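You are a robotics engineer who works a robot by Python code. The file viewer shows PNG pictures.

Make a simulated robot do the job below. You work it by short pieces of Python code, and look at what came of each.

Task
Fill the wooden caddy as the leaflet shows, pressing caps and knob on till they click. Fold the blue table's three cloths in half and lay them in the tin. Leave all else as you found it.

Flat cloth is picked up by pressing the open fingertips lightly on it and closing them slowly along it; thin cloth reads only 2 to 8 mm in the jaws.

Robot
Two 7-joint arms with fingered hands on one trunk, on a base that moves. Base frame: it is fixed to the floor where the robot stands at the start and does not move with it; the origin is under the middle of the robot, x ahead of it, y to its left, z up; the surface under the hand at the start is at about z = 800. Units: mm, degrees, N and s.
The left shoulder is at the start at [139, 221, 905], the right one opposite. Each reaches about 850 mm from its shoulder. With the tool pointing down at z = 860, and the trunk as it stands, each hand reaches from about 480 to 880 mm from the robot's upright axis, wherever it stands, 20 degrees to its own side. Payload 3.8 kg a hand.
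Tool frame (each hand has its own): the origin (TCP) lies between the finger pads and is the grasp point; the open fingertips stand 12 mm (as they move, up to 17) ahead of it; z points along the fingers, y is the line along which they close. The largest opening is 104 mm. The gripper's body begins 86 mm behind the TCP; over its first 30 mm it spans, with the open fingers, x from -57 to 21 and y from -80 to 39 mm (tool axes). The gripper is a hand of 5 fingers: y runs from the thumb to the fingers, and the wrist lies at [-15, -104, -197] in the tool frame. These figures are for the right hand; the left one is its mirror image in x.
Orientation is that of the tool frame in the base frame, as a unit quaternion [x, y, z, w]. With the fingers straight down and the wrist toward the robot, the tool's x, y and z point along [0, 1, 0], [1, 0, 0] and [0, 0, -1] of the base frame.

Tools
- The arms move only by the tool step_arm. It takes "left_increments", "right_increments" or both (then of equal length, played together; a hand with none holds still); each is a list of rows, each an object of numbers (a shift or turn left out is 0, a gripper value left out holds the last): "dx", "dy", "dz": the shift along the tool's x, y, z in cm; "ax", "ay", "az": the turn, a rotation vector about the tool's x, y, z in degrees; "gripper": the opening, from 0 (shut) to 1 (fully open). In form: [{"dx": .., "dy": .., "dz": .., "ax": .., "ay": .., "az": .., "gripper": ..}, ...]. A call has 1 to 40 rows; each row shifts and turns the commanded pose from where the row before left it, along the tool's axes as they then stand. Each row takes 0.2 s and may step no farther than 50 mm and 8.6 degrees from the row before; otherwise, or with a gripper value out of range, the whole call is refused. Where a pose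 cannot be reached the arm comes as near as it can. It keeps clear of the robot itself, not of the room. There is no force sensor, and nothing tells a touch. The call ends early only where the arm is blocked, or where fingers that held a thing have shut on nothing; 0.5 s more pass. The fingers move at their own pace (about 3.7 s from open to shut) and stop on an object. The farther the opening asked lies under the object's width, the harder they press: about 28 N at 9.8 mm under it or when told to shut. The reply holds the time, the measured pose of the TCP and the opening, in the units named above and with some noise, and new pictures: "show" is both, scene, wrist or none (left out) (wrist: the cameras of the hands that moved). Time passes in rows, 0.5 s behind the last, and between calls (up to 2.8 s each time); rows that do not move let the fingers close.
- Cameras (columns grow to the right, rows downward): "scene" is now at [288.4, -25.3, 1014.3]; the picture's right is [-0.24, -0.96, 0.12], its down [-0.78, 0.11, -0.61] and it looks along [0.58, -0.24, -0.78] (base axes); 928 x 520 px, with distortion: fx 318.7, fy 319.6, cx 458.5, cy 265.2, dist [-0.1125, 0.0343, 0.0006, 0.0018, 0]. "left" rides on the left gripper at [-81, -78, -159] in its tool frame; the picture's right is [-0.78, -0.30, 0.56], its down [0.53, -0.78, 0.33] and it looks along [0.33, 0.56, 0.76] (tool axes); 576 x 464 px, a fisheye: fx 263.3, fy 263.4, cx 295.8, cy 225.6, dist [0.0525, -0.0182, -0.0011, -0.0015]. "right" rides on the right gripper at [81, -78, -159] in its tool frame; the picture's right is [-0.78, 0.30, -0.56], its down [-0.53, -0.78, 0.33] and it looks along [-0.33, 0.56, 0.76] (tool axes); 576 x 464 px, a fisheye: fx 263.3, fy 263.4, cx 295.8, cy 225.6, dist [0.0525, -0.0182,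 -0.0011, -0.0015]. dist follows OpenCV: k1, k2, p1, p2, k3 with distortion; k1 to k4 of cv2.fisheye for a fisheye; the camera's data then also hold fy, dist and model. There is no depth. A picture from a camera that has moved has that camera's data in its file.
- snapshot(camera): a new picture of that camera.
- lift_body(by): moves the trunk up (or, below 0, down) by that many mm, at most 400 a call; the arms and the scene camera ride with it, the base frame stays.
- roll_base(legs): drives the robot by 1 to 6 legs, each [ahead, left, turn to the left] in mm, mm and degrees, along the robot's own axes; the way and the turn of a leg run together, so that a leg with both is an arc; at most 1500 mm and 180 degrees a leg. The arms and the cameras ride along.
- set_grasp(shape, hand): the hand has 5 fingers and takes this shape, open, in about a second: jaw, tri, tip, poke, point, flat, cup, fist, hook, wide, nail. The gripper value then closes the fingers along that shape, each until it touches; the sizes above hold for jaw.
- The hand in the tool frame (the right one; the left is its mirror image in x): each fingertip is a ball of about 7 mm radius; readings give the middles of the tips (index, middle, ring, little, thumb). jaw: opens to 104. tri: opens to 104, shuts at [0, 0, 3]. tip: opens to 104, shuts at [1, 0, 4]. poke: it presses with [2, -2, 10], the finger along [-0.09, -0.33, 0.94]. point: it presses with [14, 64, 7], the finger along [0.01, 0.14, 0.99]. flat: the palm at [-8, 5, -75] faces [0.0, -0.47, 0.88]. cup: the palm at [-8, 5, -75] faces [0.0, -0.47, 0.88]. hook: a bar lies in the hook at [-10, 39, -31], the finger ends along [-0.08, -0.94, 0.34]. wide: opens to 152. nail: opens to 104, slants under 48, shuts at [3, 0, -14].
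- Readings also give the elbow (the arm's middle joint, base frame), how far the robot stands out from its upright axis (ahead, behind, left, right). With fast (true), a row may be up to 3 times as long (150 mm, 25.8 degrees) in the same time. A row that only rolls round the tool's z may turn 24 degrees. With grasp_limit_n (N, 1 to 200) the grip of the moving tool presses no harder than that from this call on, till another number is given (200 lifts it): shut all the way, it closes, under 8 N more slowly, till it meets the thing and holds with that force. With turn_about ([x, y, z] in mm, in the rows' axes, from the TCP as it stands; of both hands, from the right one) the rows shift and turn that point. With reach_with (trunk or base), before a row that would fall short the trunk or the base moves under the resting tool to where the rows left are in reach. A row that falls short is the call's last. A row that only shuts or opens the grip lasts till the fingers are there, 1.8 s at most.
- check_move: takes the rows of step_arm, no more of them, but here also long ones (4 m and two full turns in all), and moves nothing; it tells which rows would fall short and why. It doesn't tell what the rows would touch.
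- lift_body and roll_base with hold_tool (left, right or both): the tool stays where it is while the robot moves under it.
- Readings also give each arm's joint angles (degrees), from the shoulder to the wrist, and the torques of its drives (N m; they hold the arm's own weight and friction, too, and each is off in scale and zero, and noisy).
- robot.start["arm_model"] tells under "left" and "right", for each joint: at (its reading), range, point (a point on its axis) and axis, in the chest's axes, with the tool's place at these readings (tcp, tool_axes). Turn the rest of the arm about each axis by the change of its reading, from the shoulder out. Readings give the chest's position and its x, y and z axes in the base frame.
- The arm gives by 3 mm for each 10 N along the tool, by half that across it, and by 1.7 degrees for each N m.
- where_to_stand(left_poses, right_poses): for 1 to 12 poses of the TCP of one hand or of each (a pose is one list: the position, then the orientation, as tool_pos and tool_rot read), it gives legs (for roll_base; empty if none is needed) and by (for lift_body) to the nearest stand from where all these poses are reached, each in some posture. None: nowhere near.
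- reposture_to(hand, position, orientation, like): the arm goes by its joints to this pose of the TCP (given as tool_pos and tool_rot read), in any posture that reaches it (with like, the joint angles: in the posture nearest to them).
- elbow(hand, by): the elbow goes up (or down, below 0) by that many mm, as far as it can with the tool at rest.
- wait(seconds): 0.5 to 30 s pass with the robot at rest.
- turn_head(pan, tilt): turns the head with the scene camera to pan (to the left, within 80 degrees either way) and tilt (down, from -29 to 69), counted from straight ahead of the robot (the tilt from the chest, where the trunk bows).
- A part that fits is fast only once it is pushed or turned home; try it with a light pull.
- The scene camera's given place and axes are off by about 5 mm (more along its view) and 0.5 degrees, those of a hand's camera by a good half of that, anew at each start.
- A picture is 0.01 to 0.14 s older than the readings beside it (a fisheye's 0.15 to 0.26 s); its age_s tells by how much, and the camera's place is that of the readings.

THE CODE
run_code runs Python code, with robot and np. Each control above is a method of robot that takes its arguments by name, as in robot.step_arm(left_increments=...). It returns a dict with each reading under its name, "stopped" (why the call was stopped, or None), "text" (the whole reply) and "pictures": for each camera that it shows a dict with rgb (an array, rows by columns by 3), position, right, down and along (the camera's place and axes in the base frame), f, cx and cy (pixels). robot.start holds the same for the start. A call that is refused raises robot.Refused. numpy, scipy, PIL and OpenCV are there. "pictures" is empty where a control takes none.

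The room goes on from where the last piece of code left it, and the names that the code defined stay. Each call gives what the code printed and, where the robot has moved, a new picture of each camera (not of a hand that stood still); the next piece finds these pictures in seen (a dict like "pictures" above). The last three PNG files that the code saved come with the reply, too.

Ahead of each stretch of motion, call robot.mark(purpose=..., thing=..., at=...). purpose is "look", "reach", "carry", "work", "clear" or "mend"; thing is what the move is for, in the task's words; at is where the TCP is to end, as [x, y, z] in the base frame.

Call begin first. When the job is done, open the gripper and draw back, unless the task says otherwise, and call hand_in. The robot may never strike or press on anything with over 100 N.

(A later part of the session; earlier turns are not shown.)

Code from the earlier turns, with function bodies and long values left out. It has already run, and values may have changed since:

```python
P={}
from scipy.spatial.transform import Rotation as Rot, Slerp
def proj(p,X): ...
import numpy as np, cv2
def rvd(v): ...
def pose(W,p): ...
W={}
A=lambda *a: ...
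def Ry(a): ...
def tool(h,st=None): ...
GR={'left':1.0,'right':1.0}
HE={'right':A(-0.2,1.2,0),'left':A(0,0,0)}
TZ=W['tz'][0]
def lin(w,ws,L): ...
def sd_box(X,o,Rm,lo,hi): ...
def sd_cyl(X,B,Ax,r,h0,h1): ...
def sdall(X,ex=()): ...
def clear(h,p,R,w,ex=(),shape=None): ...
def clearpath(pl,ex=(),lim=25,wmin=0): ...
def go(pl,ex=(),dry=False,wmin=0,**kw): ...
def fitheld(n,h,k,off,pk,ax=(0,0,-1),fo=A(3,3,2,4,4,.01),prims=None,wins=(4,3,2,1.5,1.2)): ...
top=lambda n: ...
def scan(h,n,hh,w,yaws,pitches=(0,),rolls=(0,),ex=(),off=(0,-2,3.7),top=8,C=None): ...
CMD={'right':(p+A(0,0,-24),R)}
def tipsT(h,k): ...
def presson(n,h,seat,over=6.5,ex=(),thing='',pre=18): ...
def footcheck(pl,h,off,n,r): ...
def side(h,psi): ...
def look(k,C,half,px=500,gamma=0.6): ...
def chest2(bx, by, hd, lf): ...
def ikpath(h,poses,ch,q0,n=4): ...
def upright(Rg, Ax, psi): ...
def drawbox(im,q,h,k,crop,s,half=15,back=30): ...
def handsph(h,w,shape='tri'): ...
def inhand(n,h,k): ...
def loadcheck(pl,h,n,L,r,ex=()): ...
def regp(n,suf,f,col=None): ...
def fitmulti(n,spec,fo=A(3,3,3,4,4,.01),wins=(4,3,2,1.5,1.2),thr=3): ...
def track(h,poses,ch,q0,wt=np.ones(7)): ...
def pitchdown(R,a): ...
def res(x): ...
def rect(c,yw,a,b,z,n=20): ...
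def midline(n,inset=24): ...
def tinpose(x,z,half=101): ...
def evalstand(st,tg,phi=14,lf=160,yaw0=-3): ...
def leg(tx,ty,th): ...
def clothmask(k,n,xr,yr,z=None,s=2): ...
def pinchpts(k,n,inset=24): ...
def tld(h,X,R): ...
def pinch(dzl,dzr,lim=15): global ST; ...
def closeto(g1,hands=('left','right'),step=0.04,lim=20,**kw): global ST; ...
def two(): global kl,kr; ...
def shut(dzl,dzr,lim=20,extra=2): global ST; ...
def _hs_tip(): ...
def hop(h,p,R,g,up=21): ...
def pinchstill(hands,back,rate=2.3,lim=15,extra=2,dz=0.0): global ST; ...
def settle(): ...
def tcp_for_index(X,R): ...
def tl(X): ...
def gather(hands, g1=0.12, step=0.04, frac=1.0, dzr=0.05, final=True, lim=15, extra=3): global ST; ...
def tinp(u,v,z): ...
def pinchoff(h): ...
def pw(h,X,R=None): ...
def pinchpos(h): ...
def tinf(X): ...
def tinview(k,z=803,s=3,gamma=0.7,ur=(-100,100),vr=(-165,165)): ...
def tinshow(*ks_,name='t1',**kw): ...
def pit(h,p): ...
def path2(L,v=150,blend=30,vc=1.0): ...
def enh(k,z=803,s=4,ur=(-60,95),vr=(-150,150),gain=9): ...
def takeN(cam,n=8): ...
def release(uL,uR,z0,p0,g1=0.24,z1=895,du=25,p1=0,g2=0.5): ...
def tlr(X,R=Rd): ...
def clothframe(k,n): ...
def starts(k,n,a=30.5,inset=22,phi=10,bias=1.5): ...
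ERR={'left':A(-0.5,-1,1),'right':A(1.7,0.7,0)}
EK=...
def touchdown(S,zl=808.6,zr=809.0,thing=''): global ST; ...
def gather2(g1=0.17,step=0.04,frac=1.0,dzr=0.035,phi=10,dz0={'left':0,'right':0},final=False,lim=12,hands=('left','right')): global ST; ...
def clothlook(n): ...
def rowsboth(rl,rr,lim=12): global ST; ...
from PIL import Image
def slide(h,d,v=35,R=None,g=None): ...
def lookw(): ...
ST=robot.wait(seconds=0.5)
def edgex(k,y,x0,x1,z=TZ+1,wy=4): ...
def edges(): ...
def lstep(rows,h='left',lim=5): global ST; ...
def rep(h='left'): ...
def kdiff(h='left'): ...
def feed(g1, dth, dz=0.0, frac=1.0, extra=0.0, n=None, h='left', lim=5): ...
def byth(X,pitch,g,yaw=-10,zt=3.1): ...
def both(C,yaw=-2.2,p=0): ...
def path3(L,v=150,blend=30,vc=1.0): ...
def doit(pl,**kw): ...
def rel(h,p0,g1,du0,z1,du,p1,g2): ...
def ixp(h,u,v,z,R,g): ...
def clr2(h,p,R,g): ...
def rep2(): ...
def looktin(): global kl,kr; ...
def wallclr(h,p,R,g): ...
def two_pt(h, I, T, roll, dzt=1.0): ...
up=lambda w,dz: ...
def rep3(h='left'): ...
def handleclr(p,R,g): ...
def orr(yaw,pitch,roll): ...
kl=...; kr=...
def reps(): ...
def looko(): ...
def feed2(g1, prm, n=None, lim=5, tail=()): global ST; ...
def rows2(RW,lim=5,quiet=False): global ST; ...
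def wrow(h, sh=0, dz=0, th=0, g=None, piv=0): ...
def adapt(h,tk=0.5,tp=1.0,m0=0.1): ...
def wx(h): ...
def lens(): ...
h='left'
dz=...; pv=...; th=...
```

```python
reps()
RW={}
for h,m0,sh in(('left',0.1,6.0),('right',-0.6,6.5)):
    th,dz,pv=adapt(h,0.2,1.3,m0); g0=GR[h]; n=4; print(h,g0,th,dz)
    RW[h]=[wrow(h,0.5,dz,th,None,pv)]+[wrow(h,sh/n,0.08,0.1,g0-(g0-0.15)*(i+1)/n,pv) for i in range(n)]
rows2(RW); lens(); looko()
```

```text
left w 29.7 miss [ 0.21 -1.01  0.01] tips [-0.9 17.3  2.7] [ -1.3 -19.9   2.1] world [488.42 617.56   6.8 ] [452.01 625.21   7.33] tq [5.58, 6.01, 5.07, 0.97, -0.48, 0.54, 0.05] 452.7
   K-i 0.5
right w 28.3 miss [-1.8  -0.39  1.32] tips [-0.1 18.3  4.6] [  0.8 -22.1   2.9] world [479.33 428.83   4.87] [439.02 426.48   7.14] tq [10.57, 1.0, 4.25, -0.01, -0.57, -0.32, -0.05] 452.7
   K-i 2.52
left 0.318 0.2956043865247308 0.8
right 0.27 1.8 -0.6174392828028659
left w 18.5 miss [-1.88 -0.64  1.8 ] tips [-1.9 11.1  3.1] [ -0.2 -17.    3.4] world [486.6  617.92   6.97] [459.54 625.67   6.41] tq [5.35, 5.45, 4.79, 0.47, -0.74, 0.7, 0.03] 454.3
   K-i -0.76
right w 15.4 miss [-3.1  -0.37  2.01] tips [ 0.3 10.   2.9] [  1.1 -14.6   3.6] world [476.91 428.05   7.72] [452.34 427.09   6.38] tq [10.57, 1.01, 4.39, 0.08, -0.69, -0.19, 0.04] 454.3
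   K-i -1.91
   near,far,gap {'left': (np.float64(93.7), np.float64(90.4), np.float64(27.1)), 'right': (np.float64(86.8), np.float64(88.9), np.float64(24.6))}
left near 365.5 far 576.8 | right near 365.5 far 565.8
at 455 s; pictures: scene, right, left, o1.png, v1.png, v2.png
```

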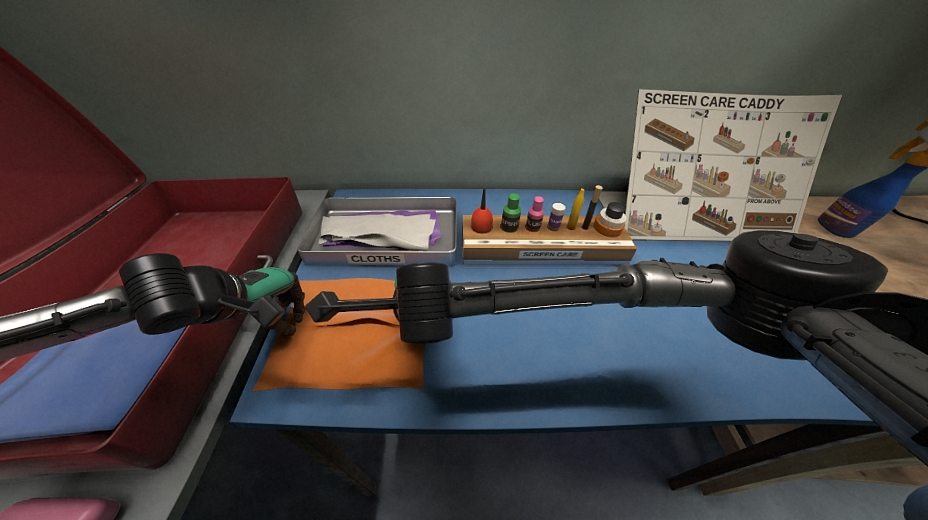

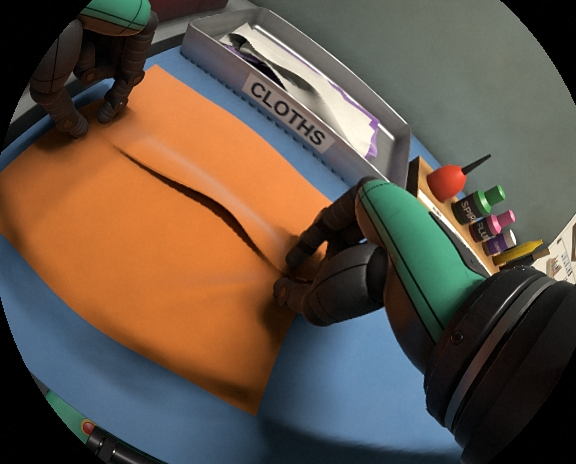

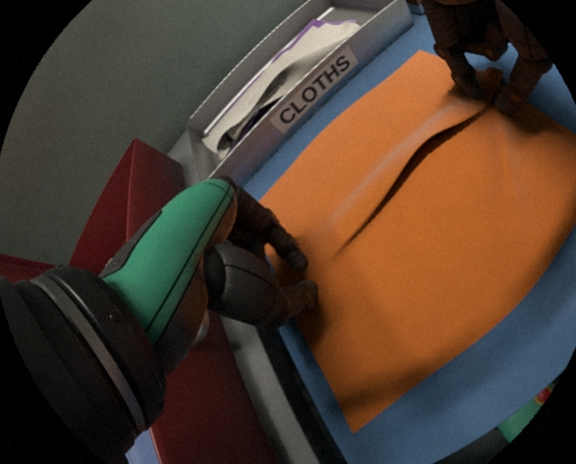

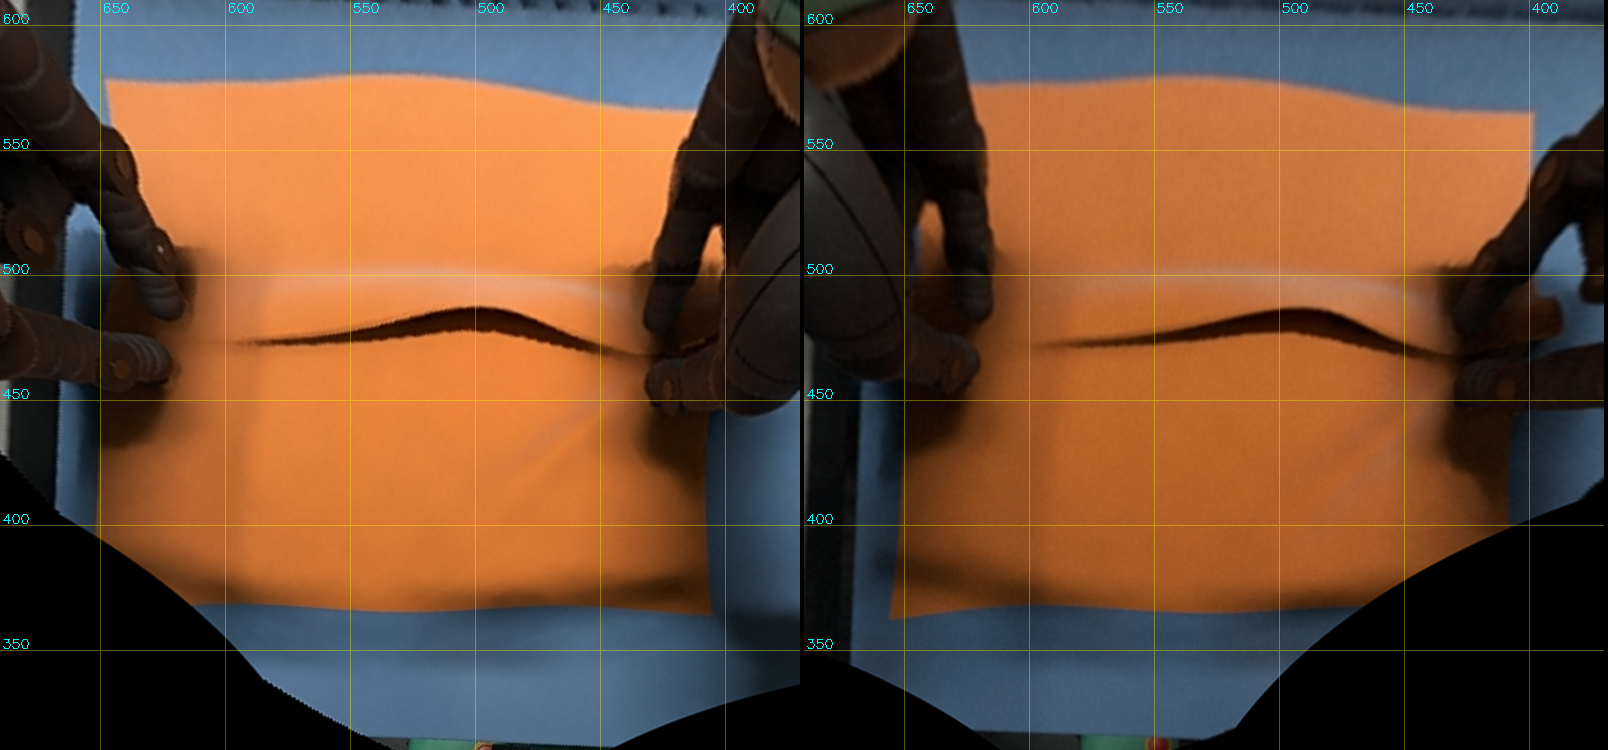

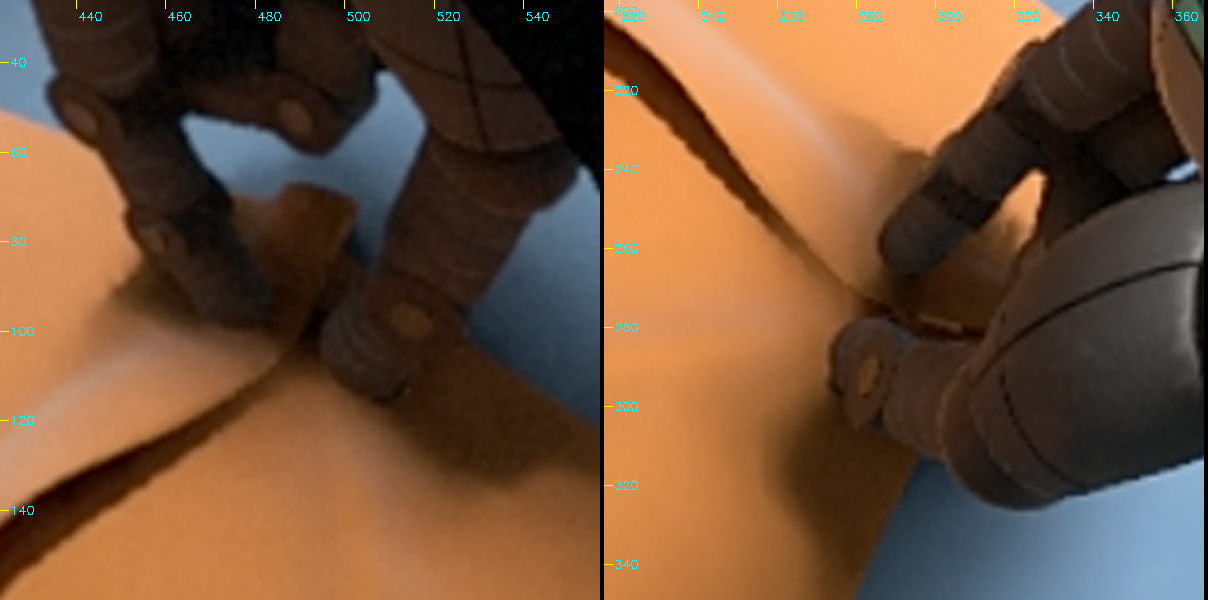

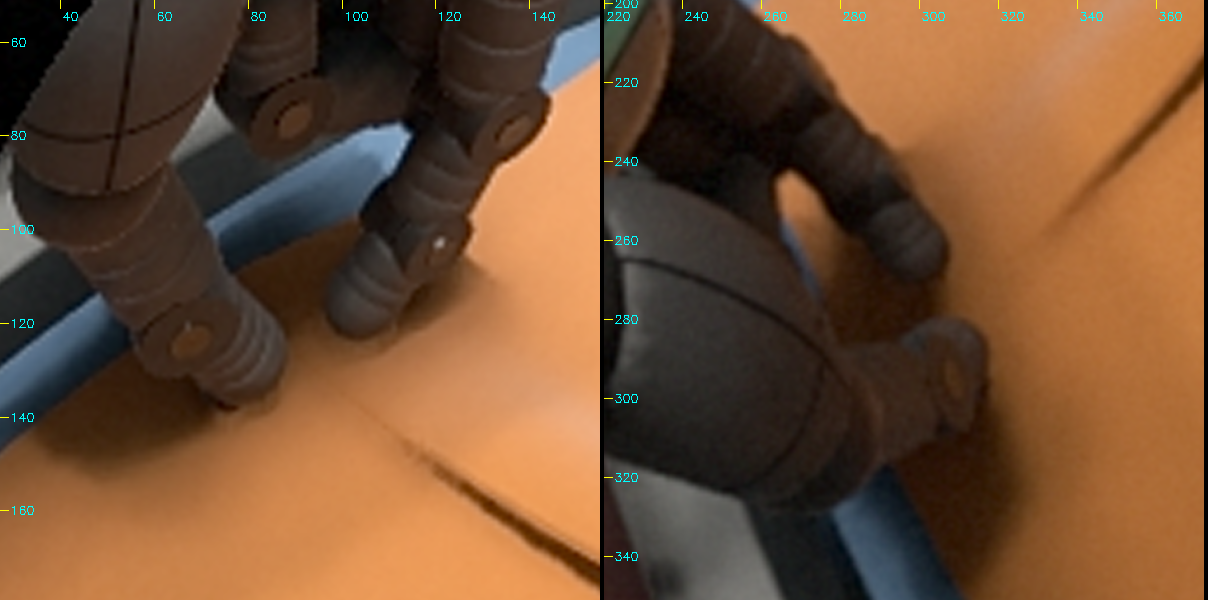

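```python
import inspect
reps(); looko(); print(GR, CMD['left'][0], CMD['right'][0])
```

```text
left w 18.5 miss [-1.88 -0.64  1.8 ] tips [-1.9 11.1  3.1] [ -0.2 -17.    3.4] world [486.6  617.92   6.97] [459.54 625.67   6.41] tq [5.35, 5.45, 4.79, 0.47, -0.74, 0.7, 0.03] 454.3
   K-i -0.76
right w 15.4 miss [-3.1  -0.37  2.01] tips [ 0.3 10.   2.9] [  1.1 -14.6   3.6] world [476.91 428.05   7.72] [452.34 427.09   6.38] tq [10.57, 1.01, 4.39, 0.08, -0.69, -0.19, 0.04] 454.3
   K-i -1.91
left near 365.5 far 576.8 | right near 365.5 far 565.5
{'left': 0.15, 'right': 0.15} [478.28 626.04 809.2 ] [466.   425.57 808.59]
at 455 s; pictures: o1.png, v1.png, v2.png
```

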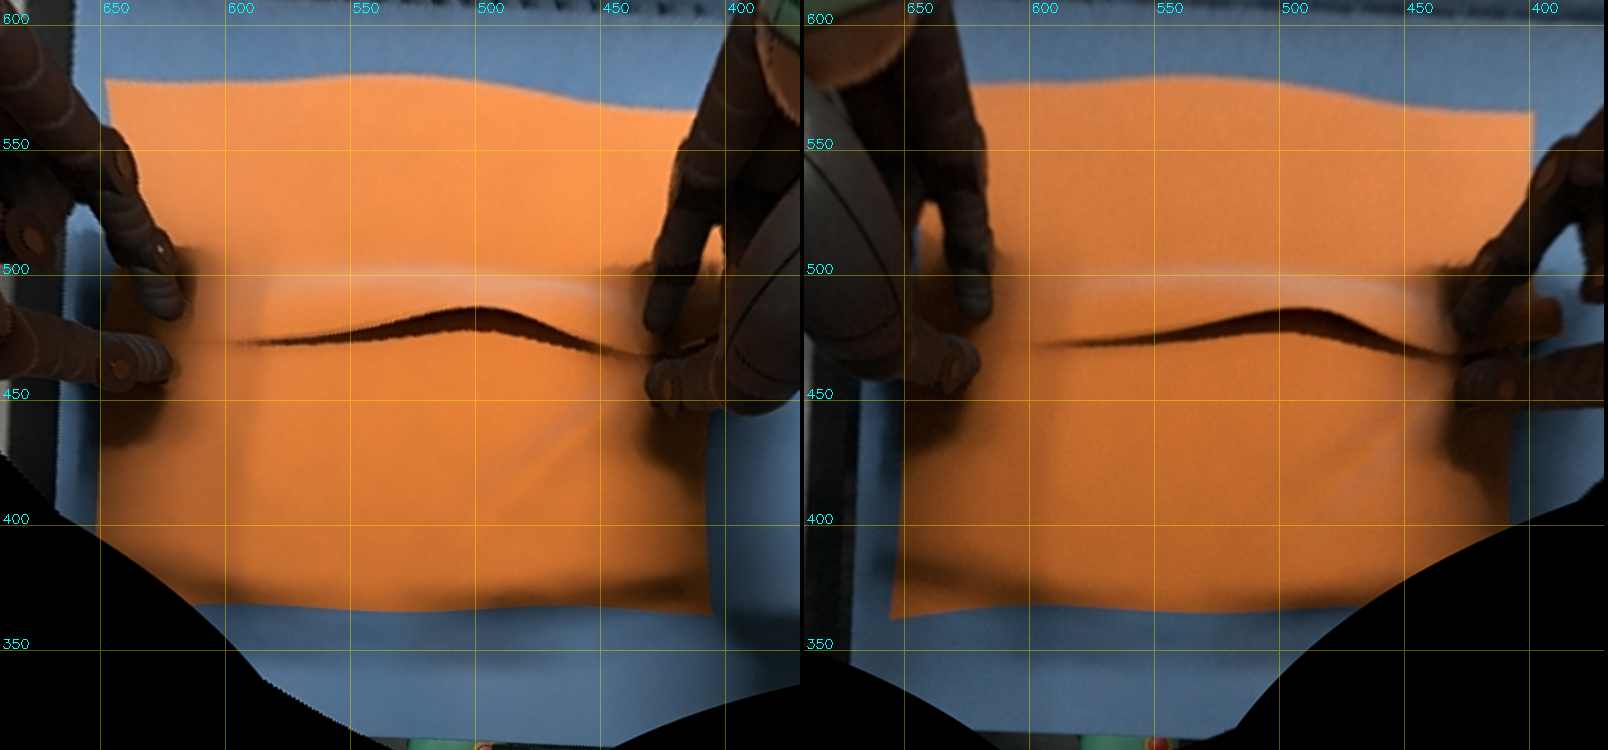

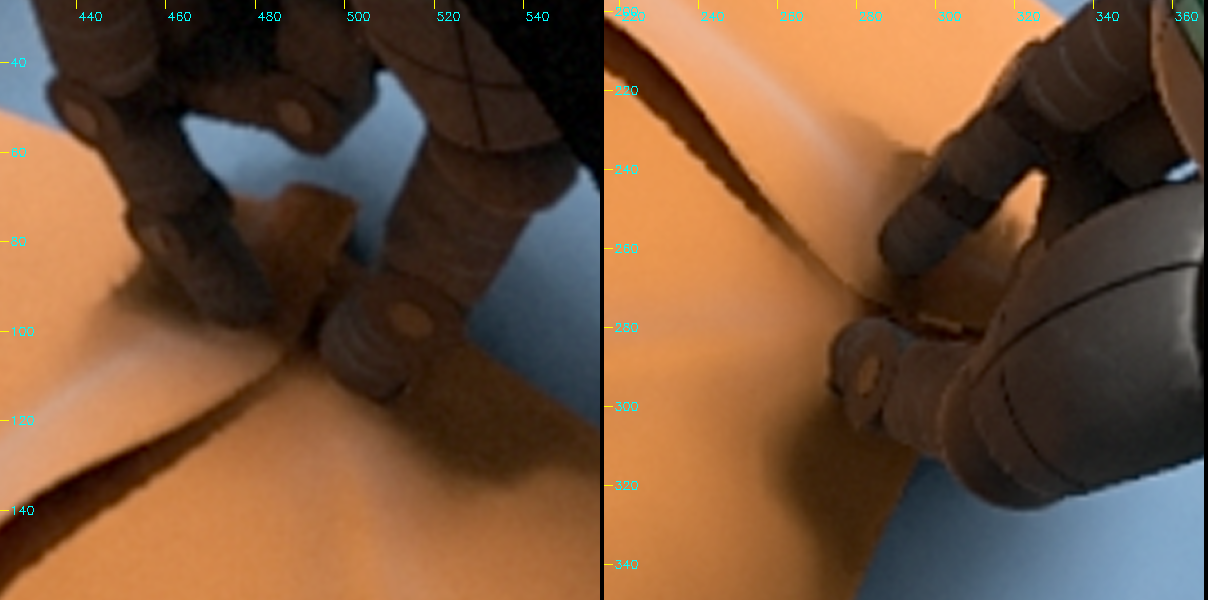

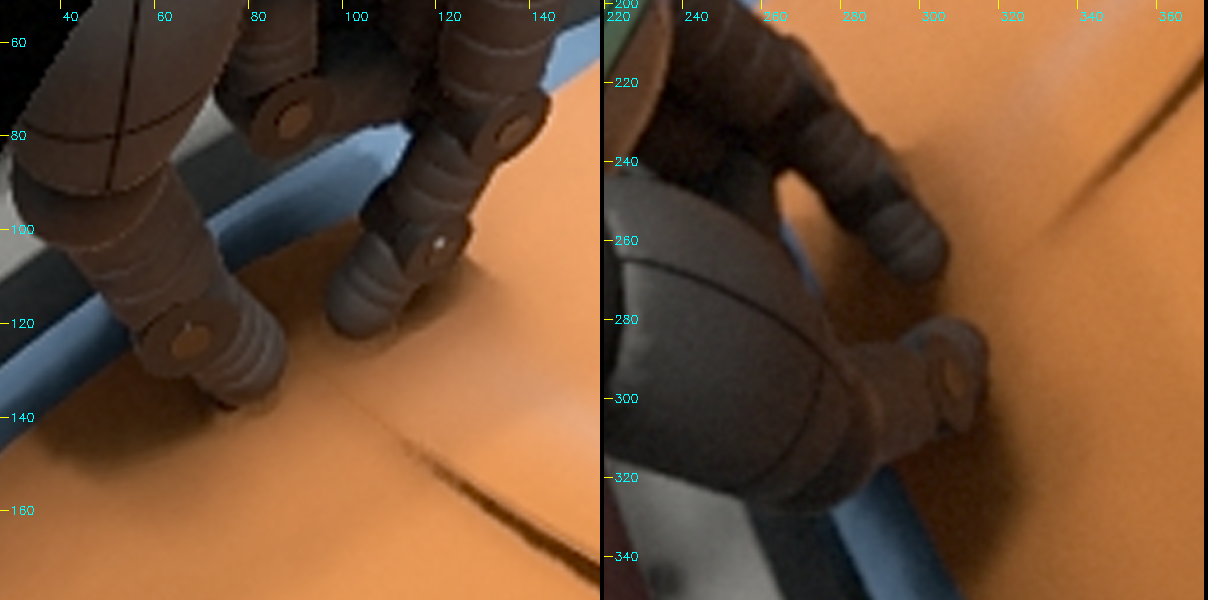

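```python
def feedb(g1,prm,n=None,lim=5,tail=(),dry=False):
    # prm[h]=(pitch up, extra press, frac (1: index stays, -1: thumb stays), extra shift, pivot finger 0/4)
    n=n or max(1,int(np.ceil(max(abs(GR[h]-(g1[h] if isinstance(g1,dict) else g1)) for h in prm)/0.036))); RW={}
    for h,(dth,dz,frac,extra,pv) in prm.items():
        g0=GR[h]; ge=g1[h] if isinstance(g1,dict) else g1; b=((g0-ge)*103/2*frac+extra)/n; yi=ST[h+'_fingertips'][pv][1]; R=CMD[h][1]; rows=[]
        for i in range(n):
            f=(0.5 if n>1 else 1.0) if i<2 else 0; th=dth*f
            fw=R[:,1]*A(1,1,0); fw/=np.linalg.norm(fw)
            d=R.T@(fw*b+A(0,0,-(yi*np.radians(th)+dz*f+0.001)))/10
            rows.append({'gripper':round(g0-(g0-ge)*(i+1)/n,4),'ax':-th,'dx':d[0],'dy':d[1],'dz':d[2]})
            R=R@Rot.from_rotvec(np.radians([-th,0,0])).as_matrix()
        RW[h]=rows+list(tail)
    if dry: return RW
    rows2(RW,lim)
for h in('left','right'):
    R=CMD[h][1]; print(h,'pitch',np.degrees(np.arcsin(R[2,1])),'meas',np.degrees(np.arcsin(tool(h)[1][2,1])),adapt(h,0.3,1.5,0.1 if h=='left' else -0.6))
p,R=CMD['left']
for g,s in((0.15,0),(0.45,15.5),(0.7,28),(0.85,36)): print(g,handleclr(p+R[:,1]*s+ERR['left'],R,g))
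print(feedb(0.45,{'left':(-1.0,0,-1,0,4),'right':(-1.8,0,-1,0,4)},dry=True)['left'][:3])
```

```text
left pitch 1.0925972387276053 meas 0.7351180871453782 (-1.2646273129711898, -0.19548506006744892, np.float64(11.1))
right pitch 1.5961014706793288 meas 1.527963097955472 (-1.5, -0.8, np.float64(10.0))
0.15 (14.0, 'little')
0.45 (16.3, 'little')
0.7 (18.1, 'little')
0.85 (19.3, 'little')
[{'gripper': 0.1833, 'ax': 0.5, 'dx': np.float64(-0.00047668710424671526), 'dy': np.float64(0.17135066473336596), 'dz': np.float64(0.018199726778360993)}, {'gripper': 0.2167, 'ax': 0.5, 'dx': np.float64(-0.00043747485055742314), 'dy': np.float64(0.1715029652681738), 'dz': np.float64(0.01670476309162803)}, {'gripper': 0.25, 'ax': 0.0, 'dx': np.float64(-9.907480814784588e-06), 'dy': np.float64(0.17166627860803435), 'dz': np.float64(0.0003783320697235433)}]
at 455 s; pictures: none, as the robot has not moved
```

```python
robot.mark(purpose='mend',thing='orange cloth',at=[494,622,809])
feedb(0.45,{'left':(-1.0,0,-1,0,4),'right':(-1.8,-0.4,-1,0,4)})
lens(); looko()
```

```text
left w 47.6 miss [-0.03 -0.27  2.2 ] tips [ 0.5 30.1  4. ] [  0.2 -32.9   2.7] world [522.52 613.12   6.06] [460.92 626.35   7.42] tq [5.4, 5.02, 4.19, 0.86, -0.15, 0.53, 0.03] 457.2
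   K-i 1.39
right w 46.2 miss [-1.82 -0.75  1.38] tips [ 0.4 29.4  3.9] [  0.1 -31.5   2.7] world [512.84 430.37   5.67] [452.14 425.46   6.83] tq [10.48, 0.83, 4.3, 0.26, -0.58, -0.11, 0.0] 457.2
   K-i 1.16
   near,far,gap {'left': (np.float64(95.4), np.float64(70.7), np.float64(61.6)), 'right': (np.float64(86.9), np.float64(56.7), np.float64(60.7))}
left near 365.5 far 595.5 | right near 365.5 far 568.5
at 458 s; pictures: scene, right, left, o1.png, v1.png, v2.png
```

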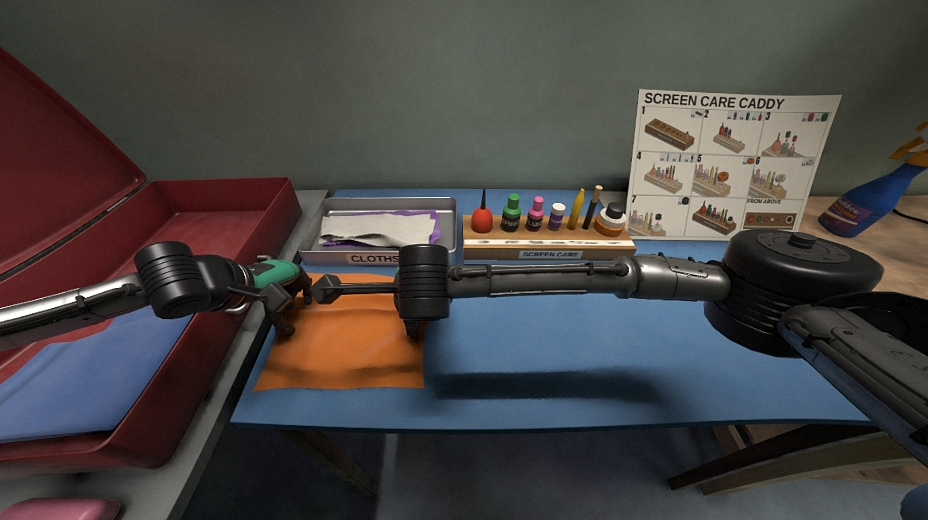

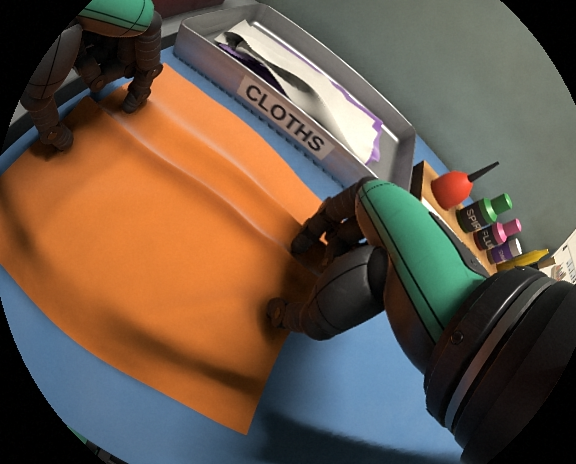

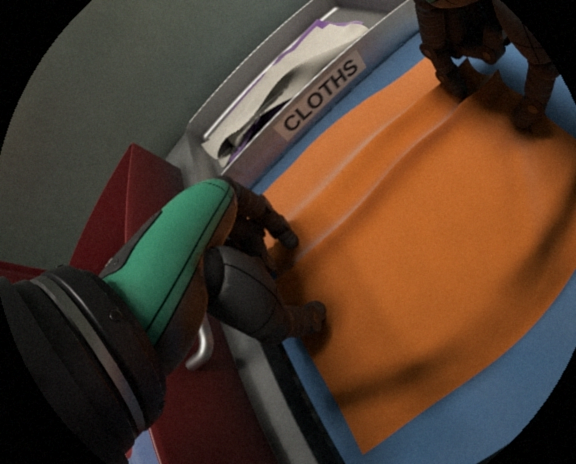

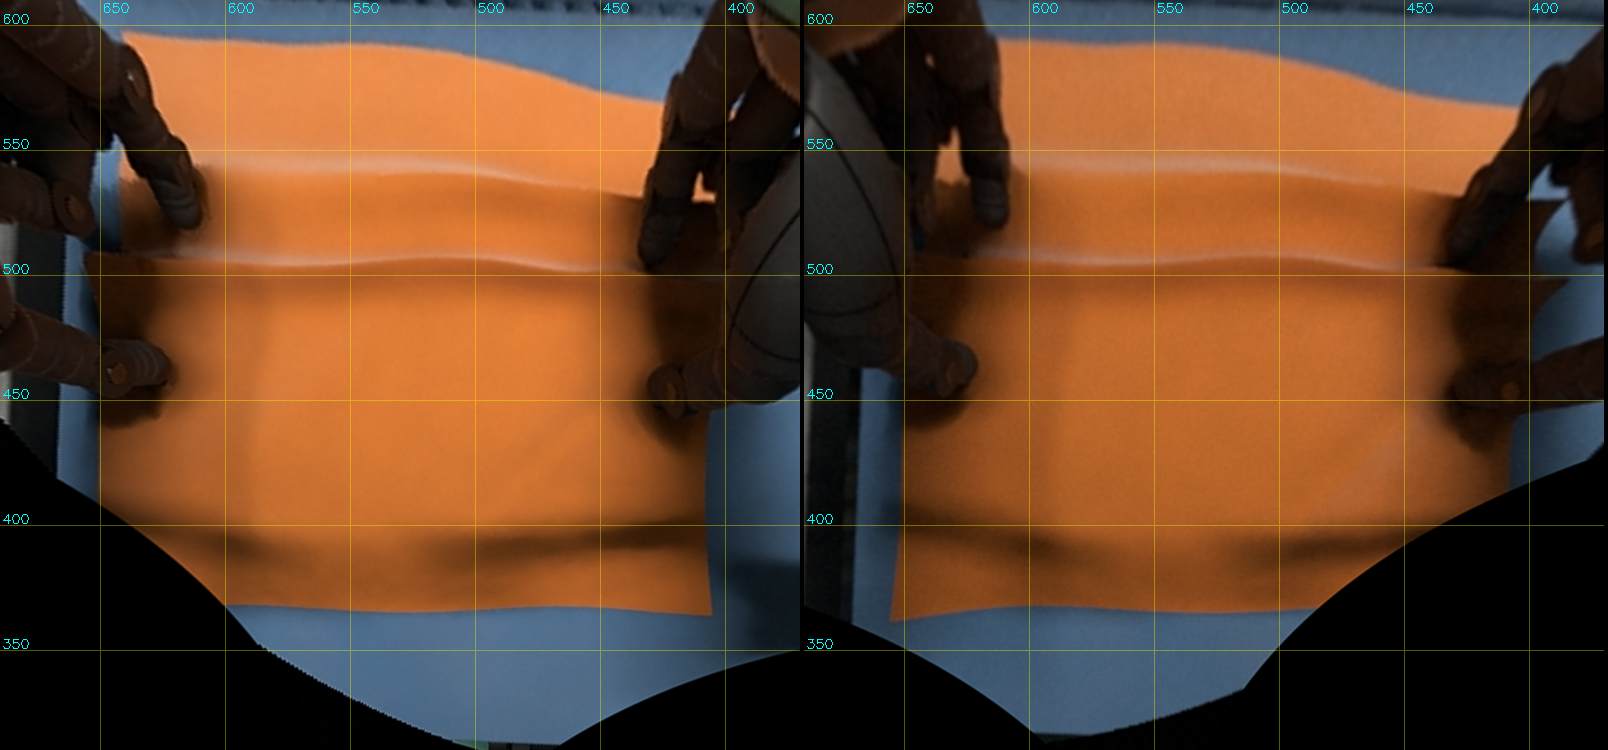

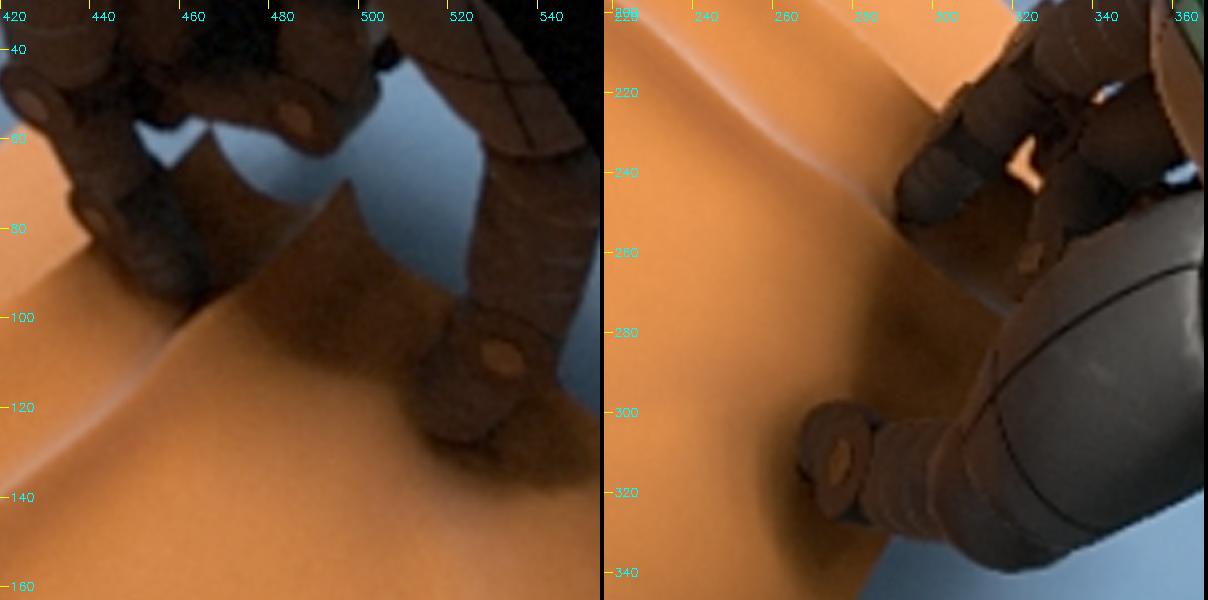

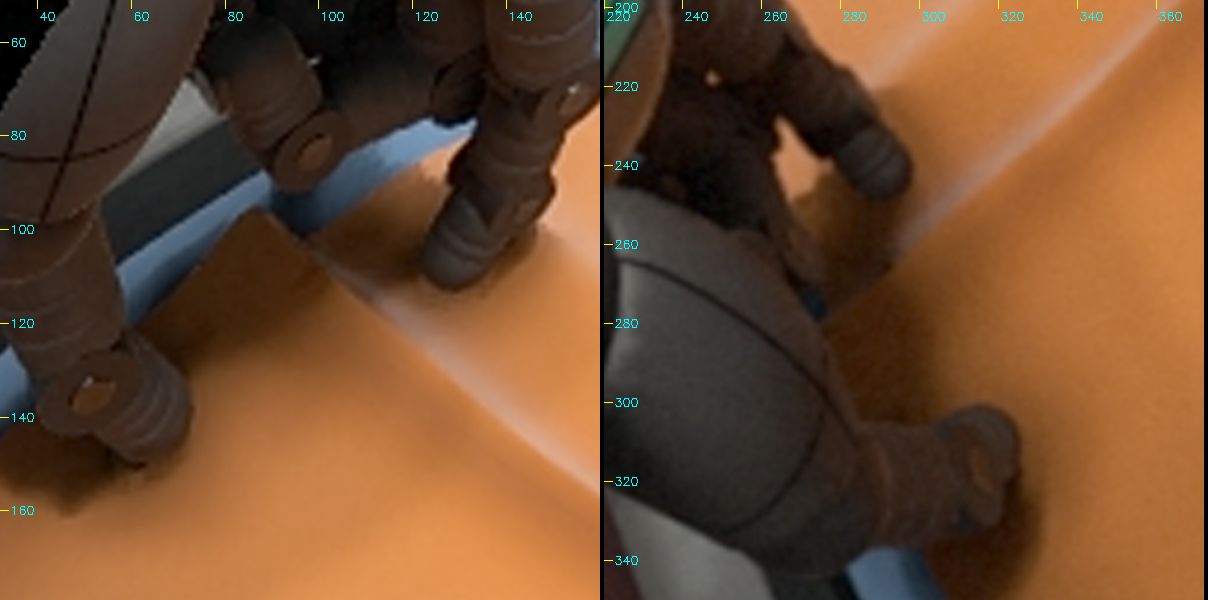

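```python
def elev(k,ya,yb,x0=350,x1=610,s=5):
    q=pose(W,P[k]); xs=np.arange(x0,x1,1/s); zs=np.arange(45,-10,-1/s); XX,ZZ=np.meshgrid(xs,zs); YY=ya+(yb-ya)*(XX-365)/(590-365)
    uv=proj(q,np.c_[XX.ravel(),YY.ravel(),TZ+ZZ.ravel()]).astype(np.float32)
    im=cv2.remap(q['rgb'],uv[:,0].reshape(XX.shape),uv[:,1].reshape(XX.shape),cv2.INTER_CUBIC); im=(255*(im/255.)**0.6).astype(np.uint8); o=im.copy()
    for x in range(x0,x1,10):
        cv2.line(o,((x-x0)*s,0),((x-x0)*s,o.shape[0]),(255,255,0),1)
        if x%20==0: cv2.putText(o,str(x),((x-x0)*s+1,12),0,0.4,(0,255,255),1); cv2.putText(im,str(x),((x-x0)*s+1,12),0,0.4,(0,255,255),1)
    for z in range(0,45,10): cv2.line(o,(0,(45-z)*s),(o.shape[1],(45-z)*s),(255,255,0),1)
    return cv2.addWeighted(im,0.75,o,0.25,0)
Image.fromarray(np.vstack([elev(kr,655,640),elev(kl,408,400)])).save('el.png')
print(pose(W,P[kr])['position'],pose(W,P[kl])['position'])
```

```text
[396.55 490.69 976.32] [396.44 556.39 968.26]
at 458 s; pictures: el.png
```

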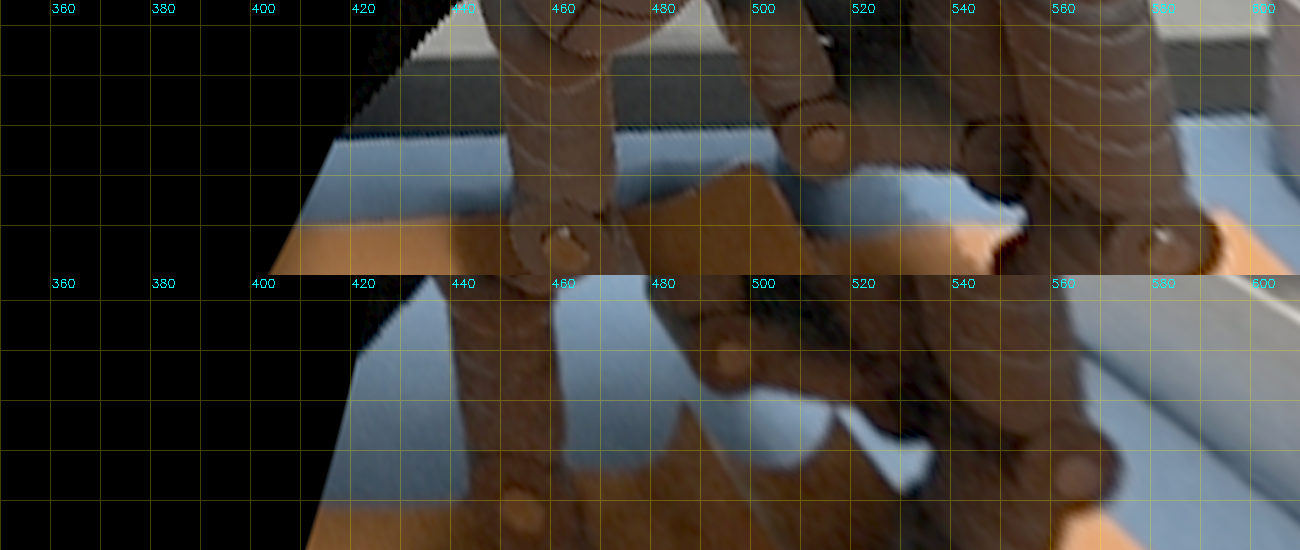

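```python
def gather(g1,prm,n,lim=5):
    # prm[h]=(total pitch change about the TCP, extra press, frac)
    RW={}
    for h,(dth,dz,frac) in prm.items():
        g0=GR[h]; b=(g0-g1)*103/2*frac/n; R=CMD[h][1]; rows=[]
        for i in range(n):
            fw=R[:,1]*A(1,1,0); fw/=np.linalg.norm(fw); th=dth/n
            d=R.T@(fw*b+A(0,0,-(dz*(0.5 if i<2 else 0)+0.001)))/10
            rows.append({'gripper':round(g0-(g0-g1)*(i+1)/n,4),'ax':-th,'dx':d[0],'dy':d[1],'dz':d[2]})
            R=R@Rot.from_rotvec(np.radians([-th,0,0])).as_matrix()
        RW[h]=rows
    rows2(RW,lim)
robot.mark(purpose='reach',thing='orange cloth',at=[506,618,809])
gather(0.2,{'left':(-1.9,0.3,1),'right':(-2.1,0.3,1)},7)
lens(); looko()
```

```text
left w 19.6 miss [ 0.82 -0.98  1.71] tips [-0.4 12.7  3.3] [ -0.6 -13.1   2. ] world [518.53 612.39   5.56] [493.35 617.75   7.69] tq [5.92, 5.76, 4.1, 0.87, -0.1, -0.02, -0.01] 459.7
   K-i 2.78
right w 22.0 miss [-0.86 -1.06  0.58] tips [ 0.6 12.5  2.1] [ -0.4 -13.9   1.4] world [509.67 429.81   5.88] [483.47 426.7    7.38] tq [10.53, -0.38, 4.44, 0.89, -0.14, -0.03, 0.01] 459.7
   K-i 2.14
   near,far,gap {'left': (np.float64(121.6), np.float64(74.7), np.float64(25.2)), 'right': (np.float64(98.3), np.float64(59.8), np.float64(26.2))}
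left near 371.2 far 595.2 | right near 385.0 far 569.0
at 460 s; pictures: scene, right, left, o1.png, v1.png, v2.png
```

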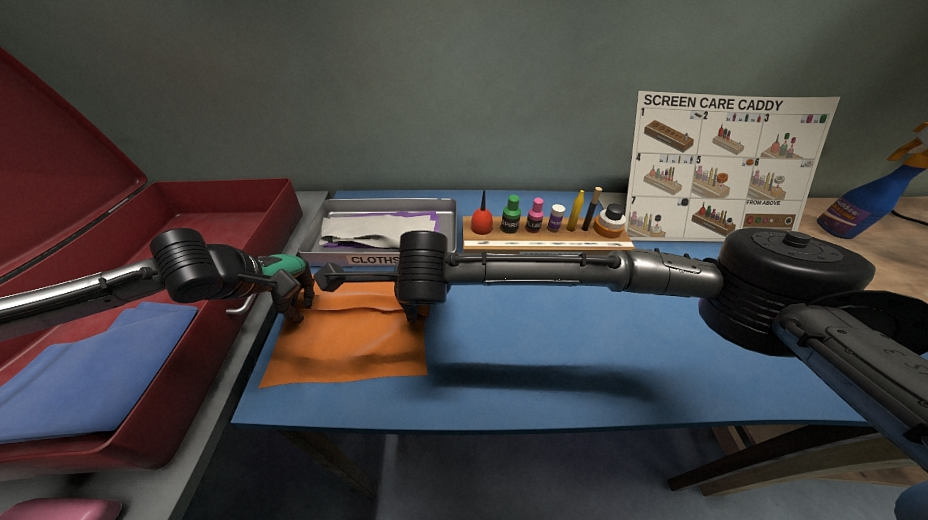

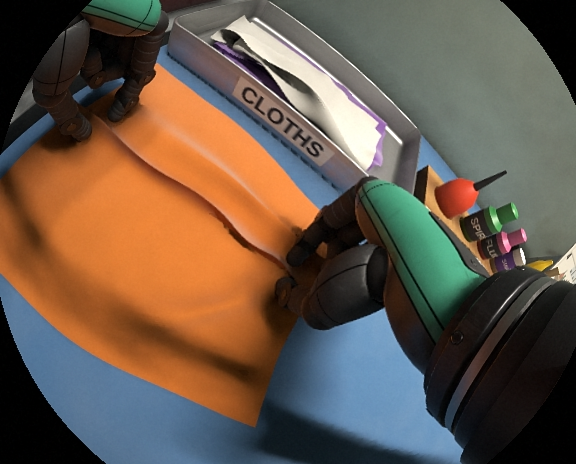

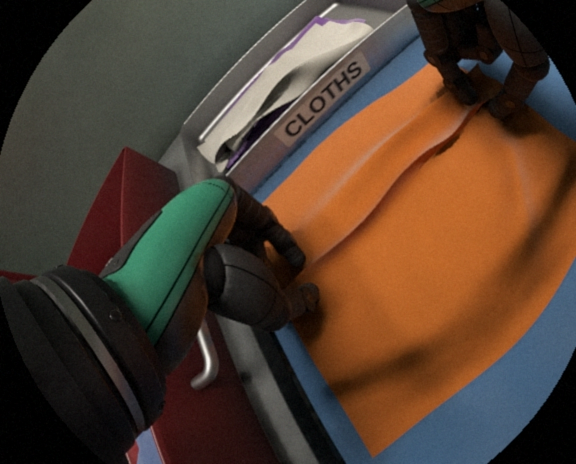

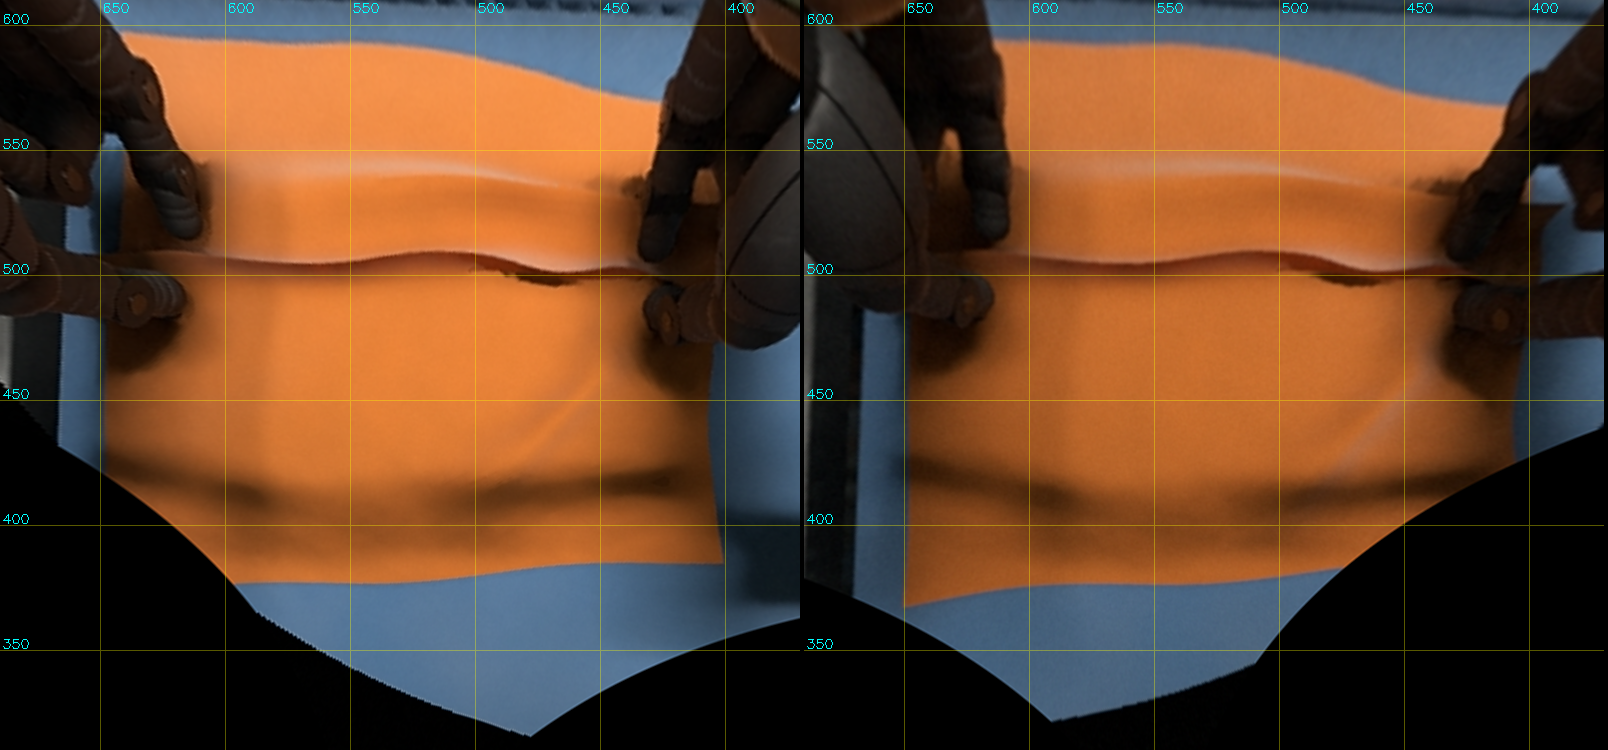

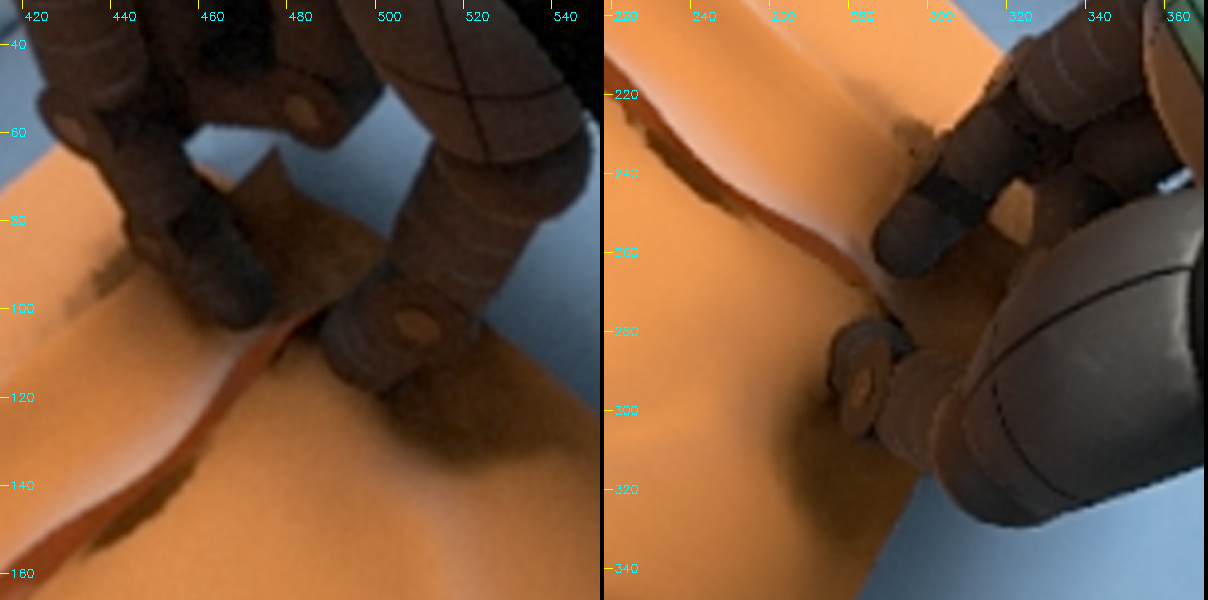

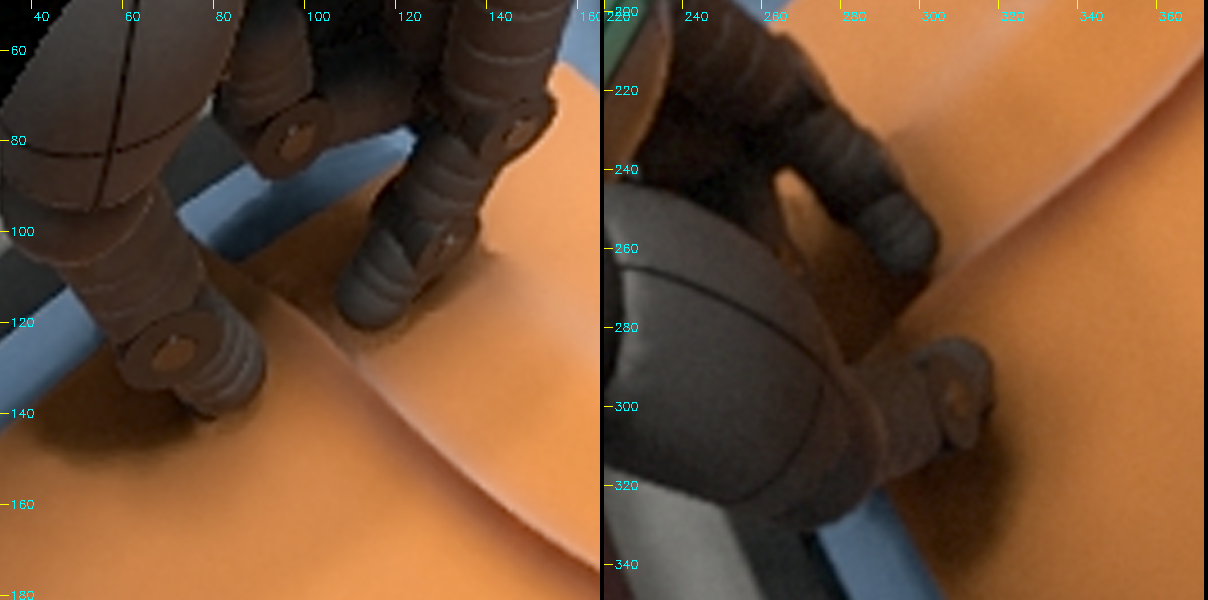

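```python
RW={'left':[wrow('left',1.0,0.1,0.4,0.1,12),wrow('left',0,0,0.3,0.0,8),{'gripper':0.0}],'right':[wrow('right',0,0,0,0.1),wrow('right',0,0,0,0.0),{'gripper':0.0}]}
rows2(RW,lim=12)
for h in('left','right'):
    T=np.array(ST[h+'_fingertips']); print(h,'gap',np.linalg.norm(T[0]-T[4]).round(1))
lens(); looko()
```

```text
left w 0.3 miss [ 2.32 -1.52  3.54] tips [-1.4  7.7  5.1] [ 0.4 -7.8  2.9] world [515.99 611.92   5.61] [501.28 616.97   8.13] tq [4.6, 4.73, 2.27, 1.16, 0.54, -0.25, -0.05] 461.1
   K-i 2.92
right w 10.1 miss [-1.16 -1.26  0.59] tips [2.2 6.7 1.8] [ 0.9 -7.8  1. ] world [503.48 430.73   6.48] [489.16 428.25   7.66] tq [10.68, -0.29, 4.56, 1.08, -0.05, 0.03, 0.02] 461.1
   K-i 1.84
left gap 15.8
right gap 14.6
   near,far,gap {'left': (np.float64(114.5), np.float64(77.2), np.float64(14.7)), 'right': (np.float64(110.4), np.float64(66.3), np.float64(14.3))}
left near 386.8 far 595.2 | right near 378.2 far 569.0
at 464 s; pictures: scene, right, left, o1.png, v1.png, v2.png
```

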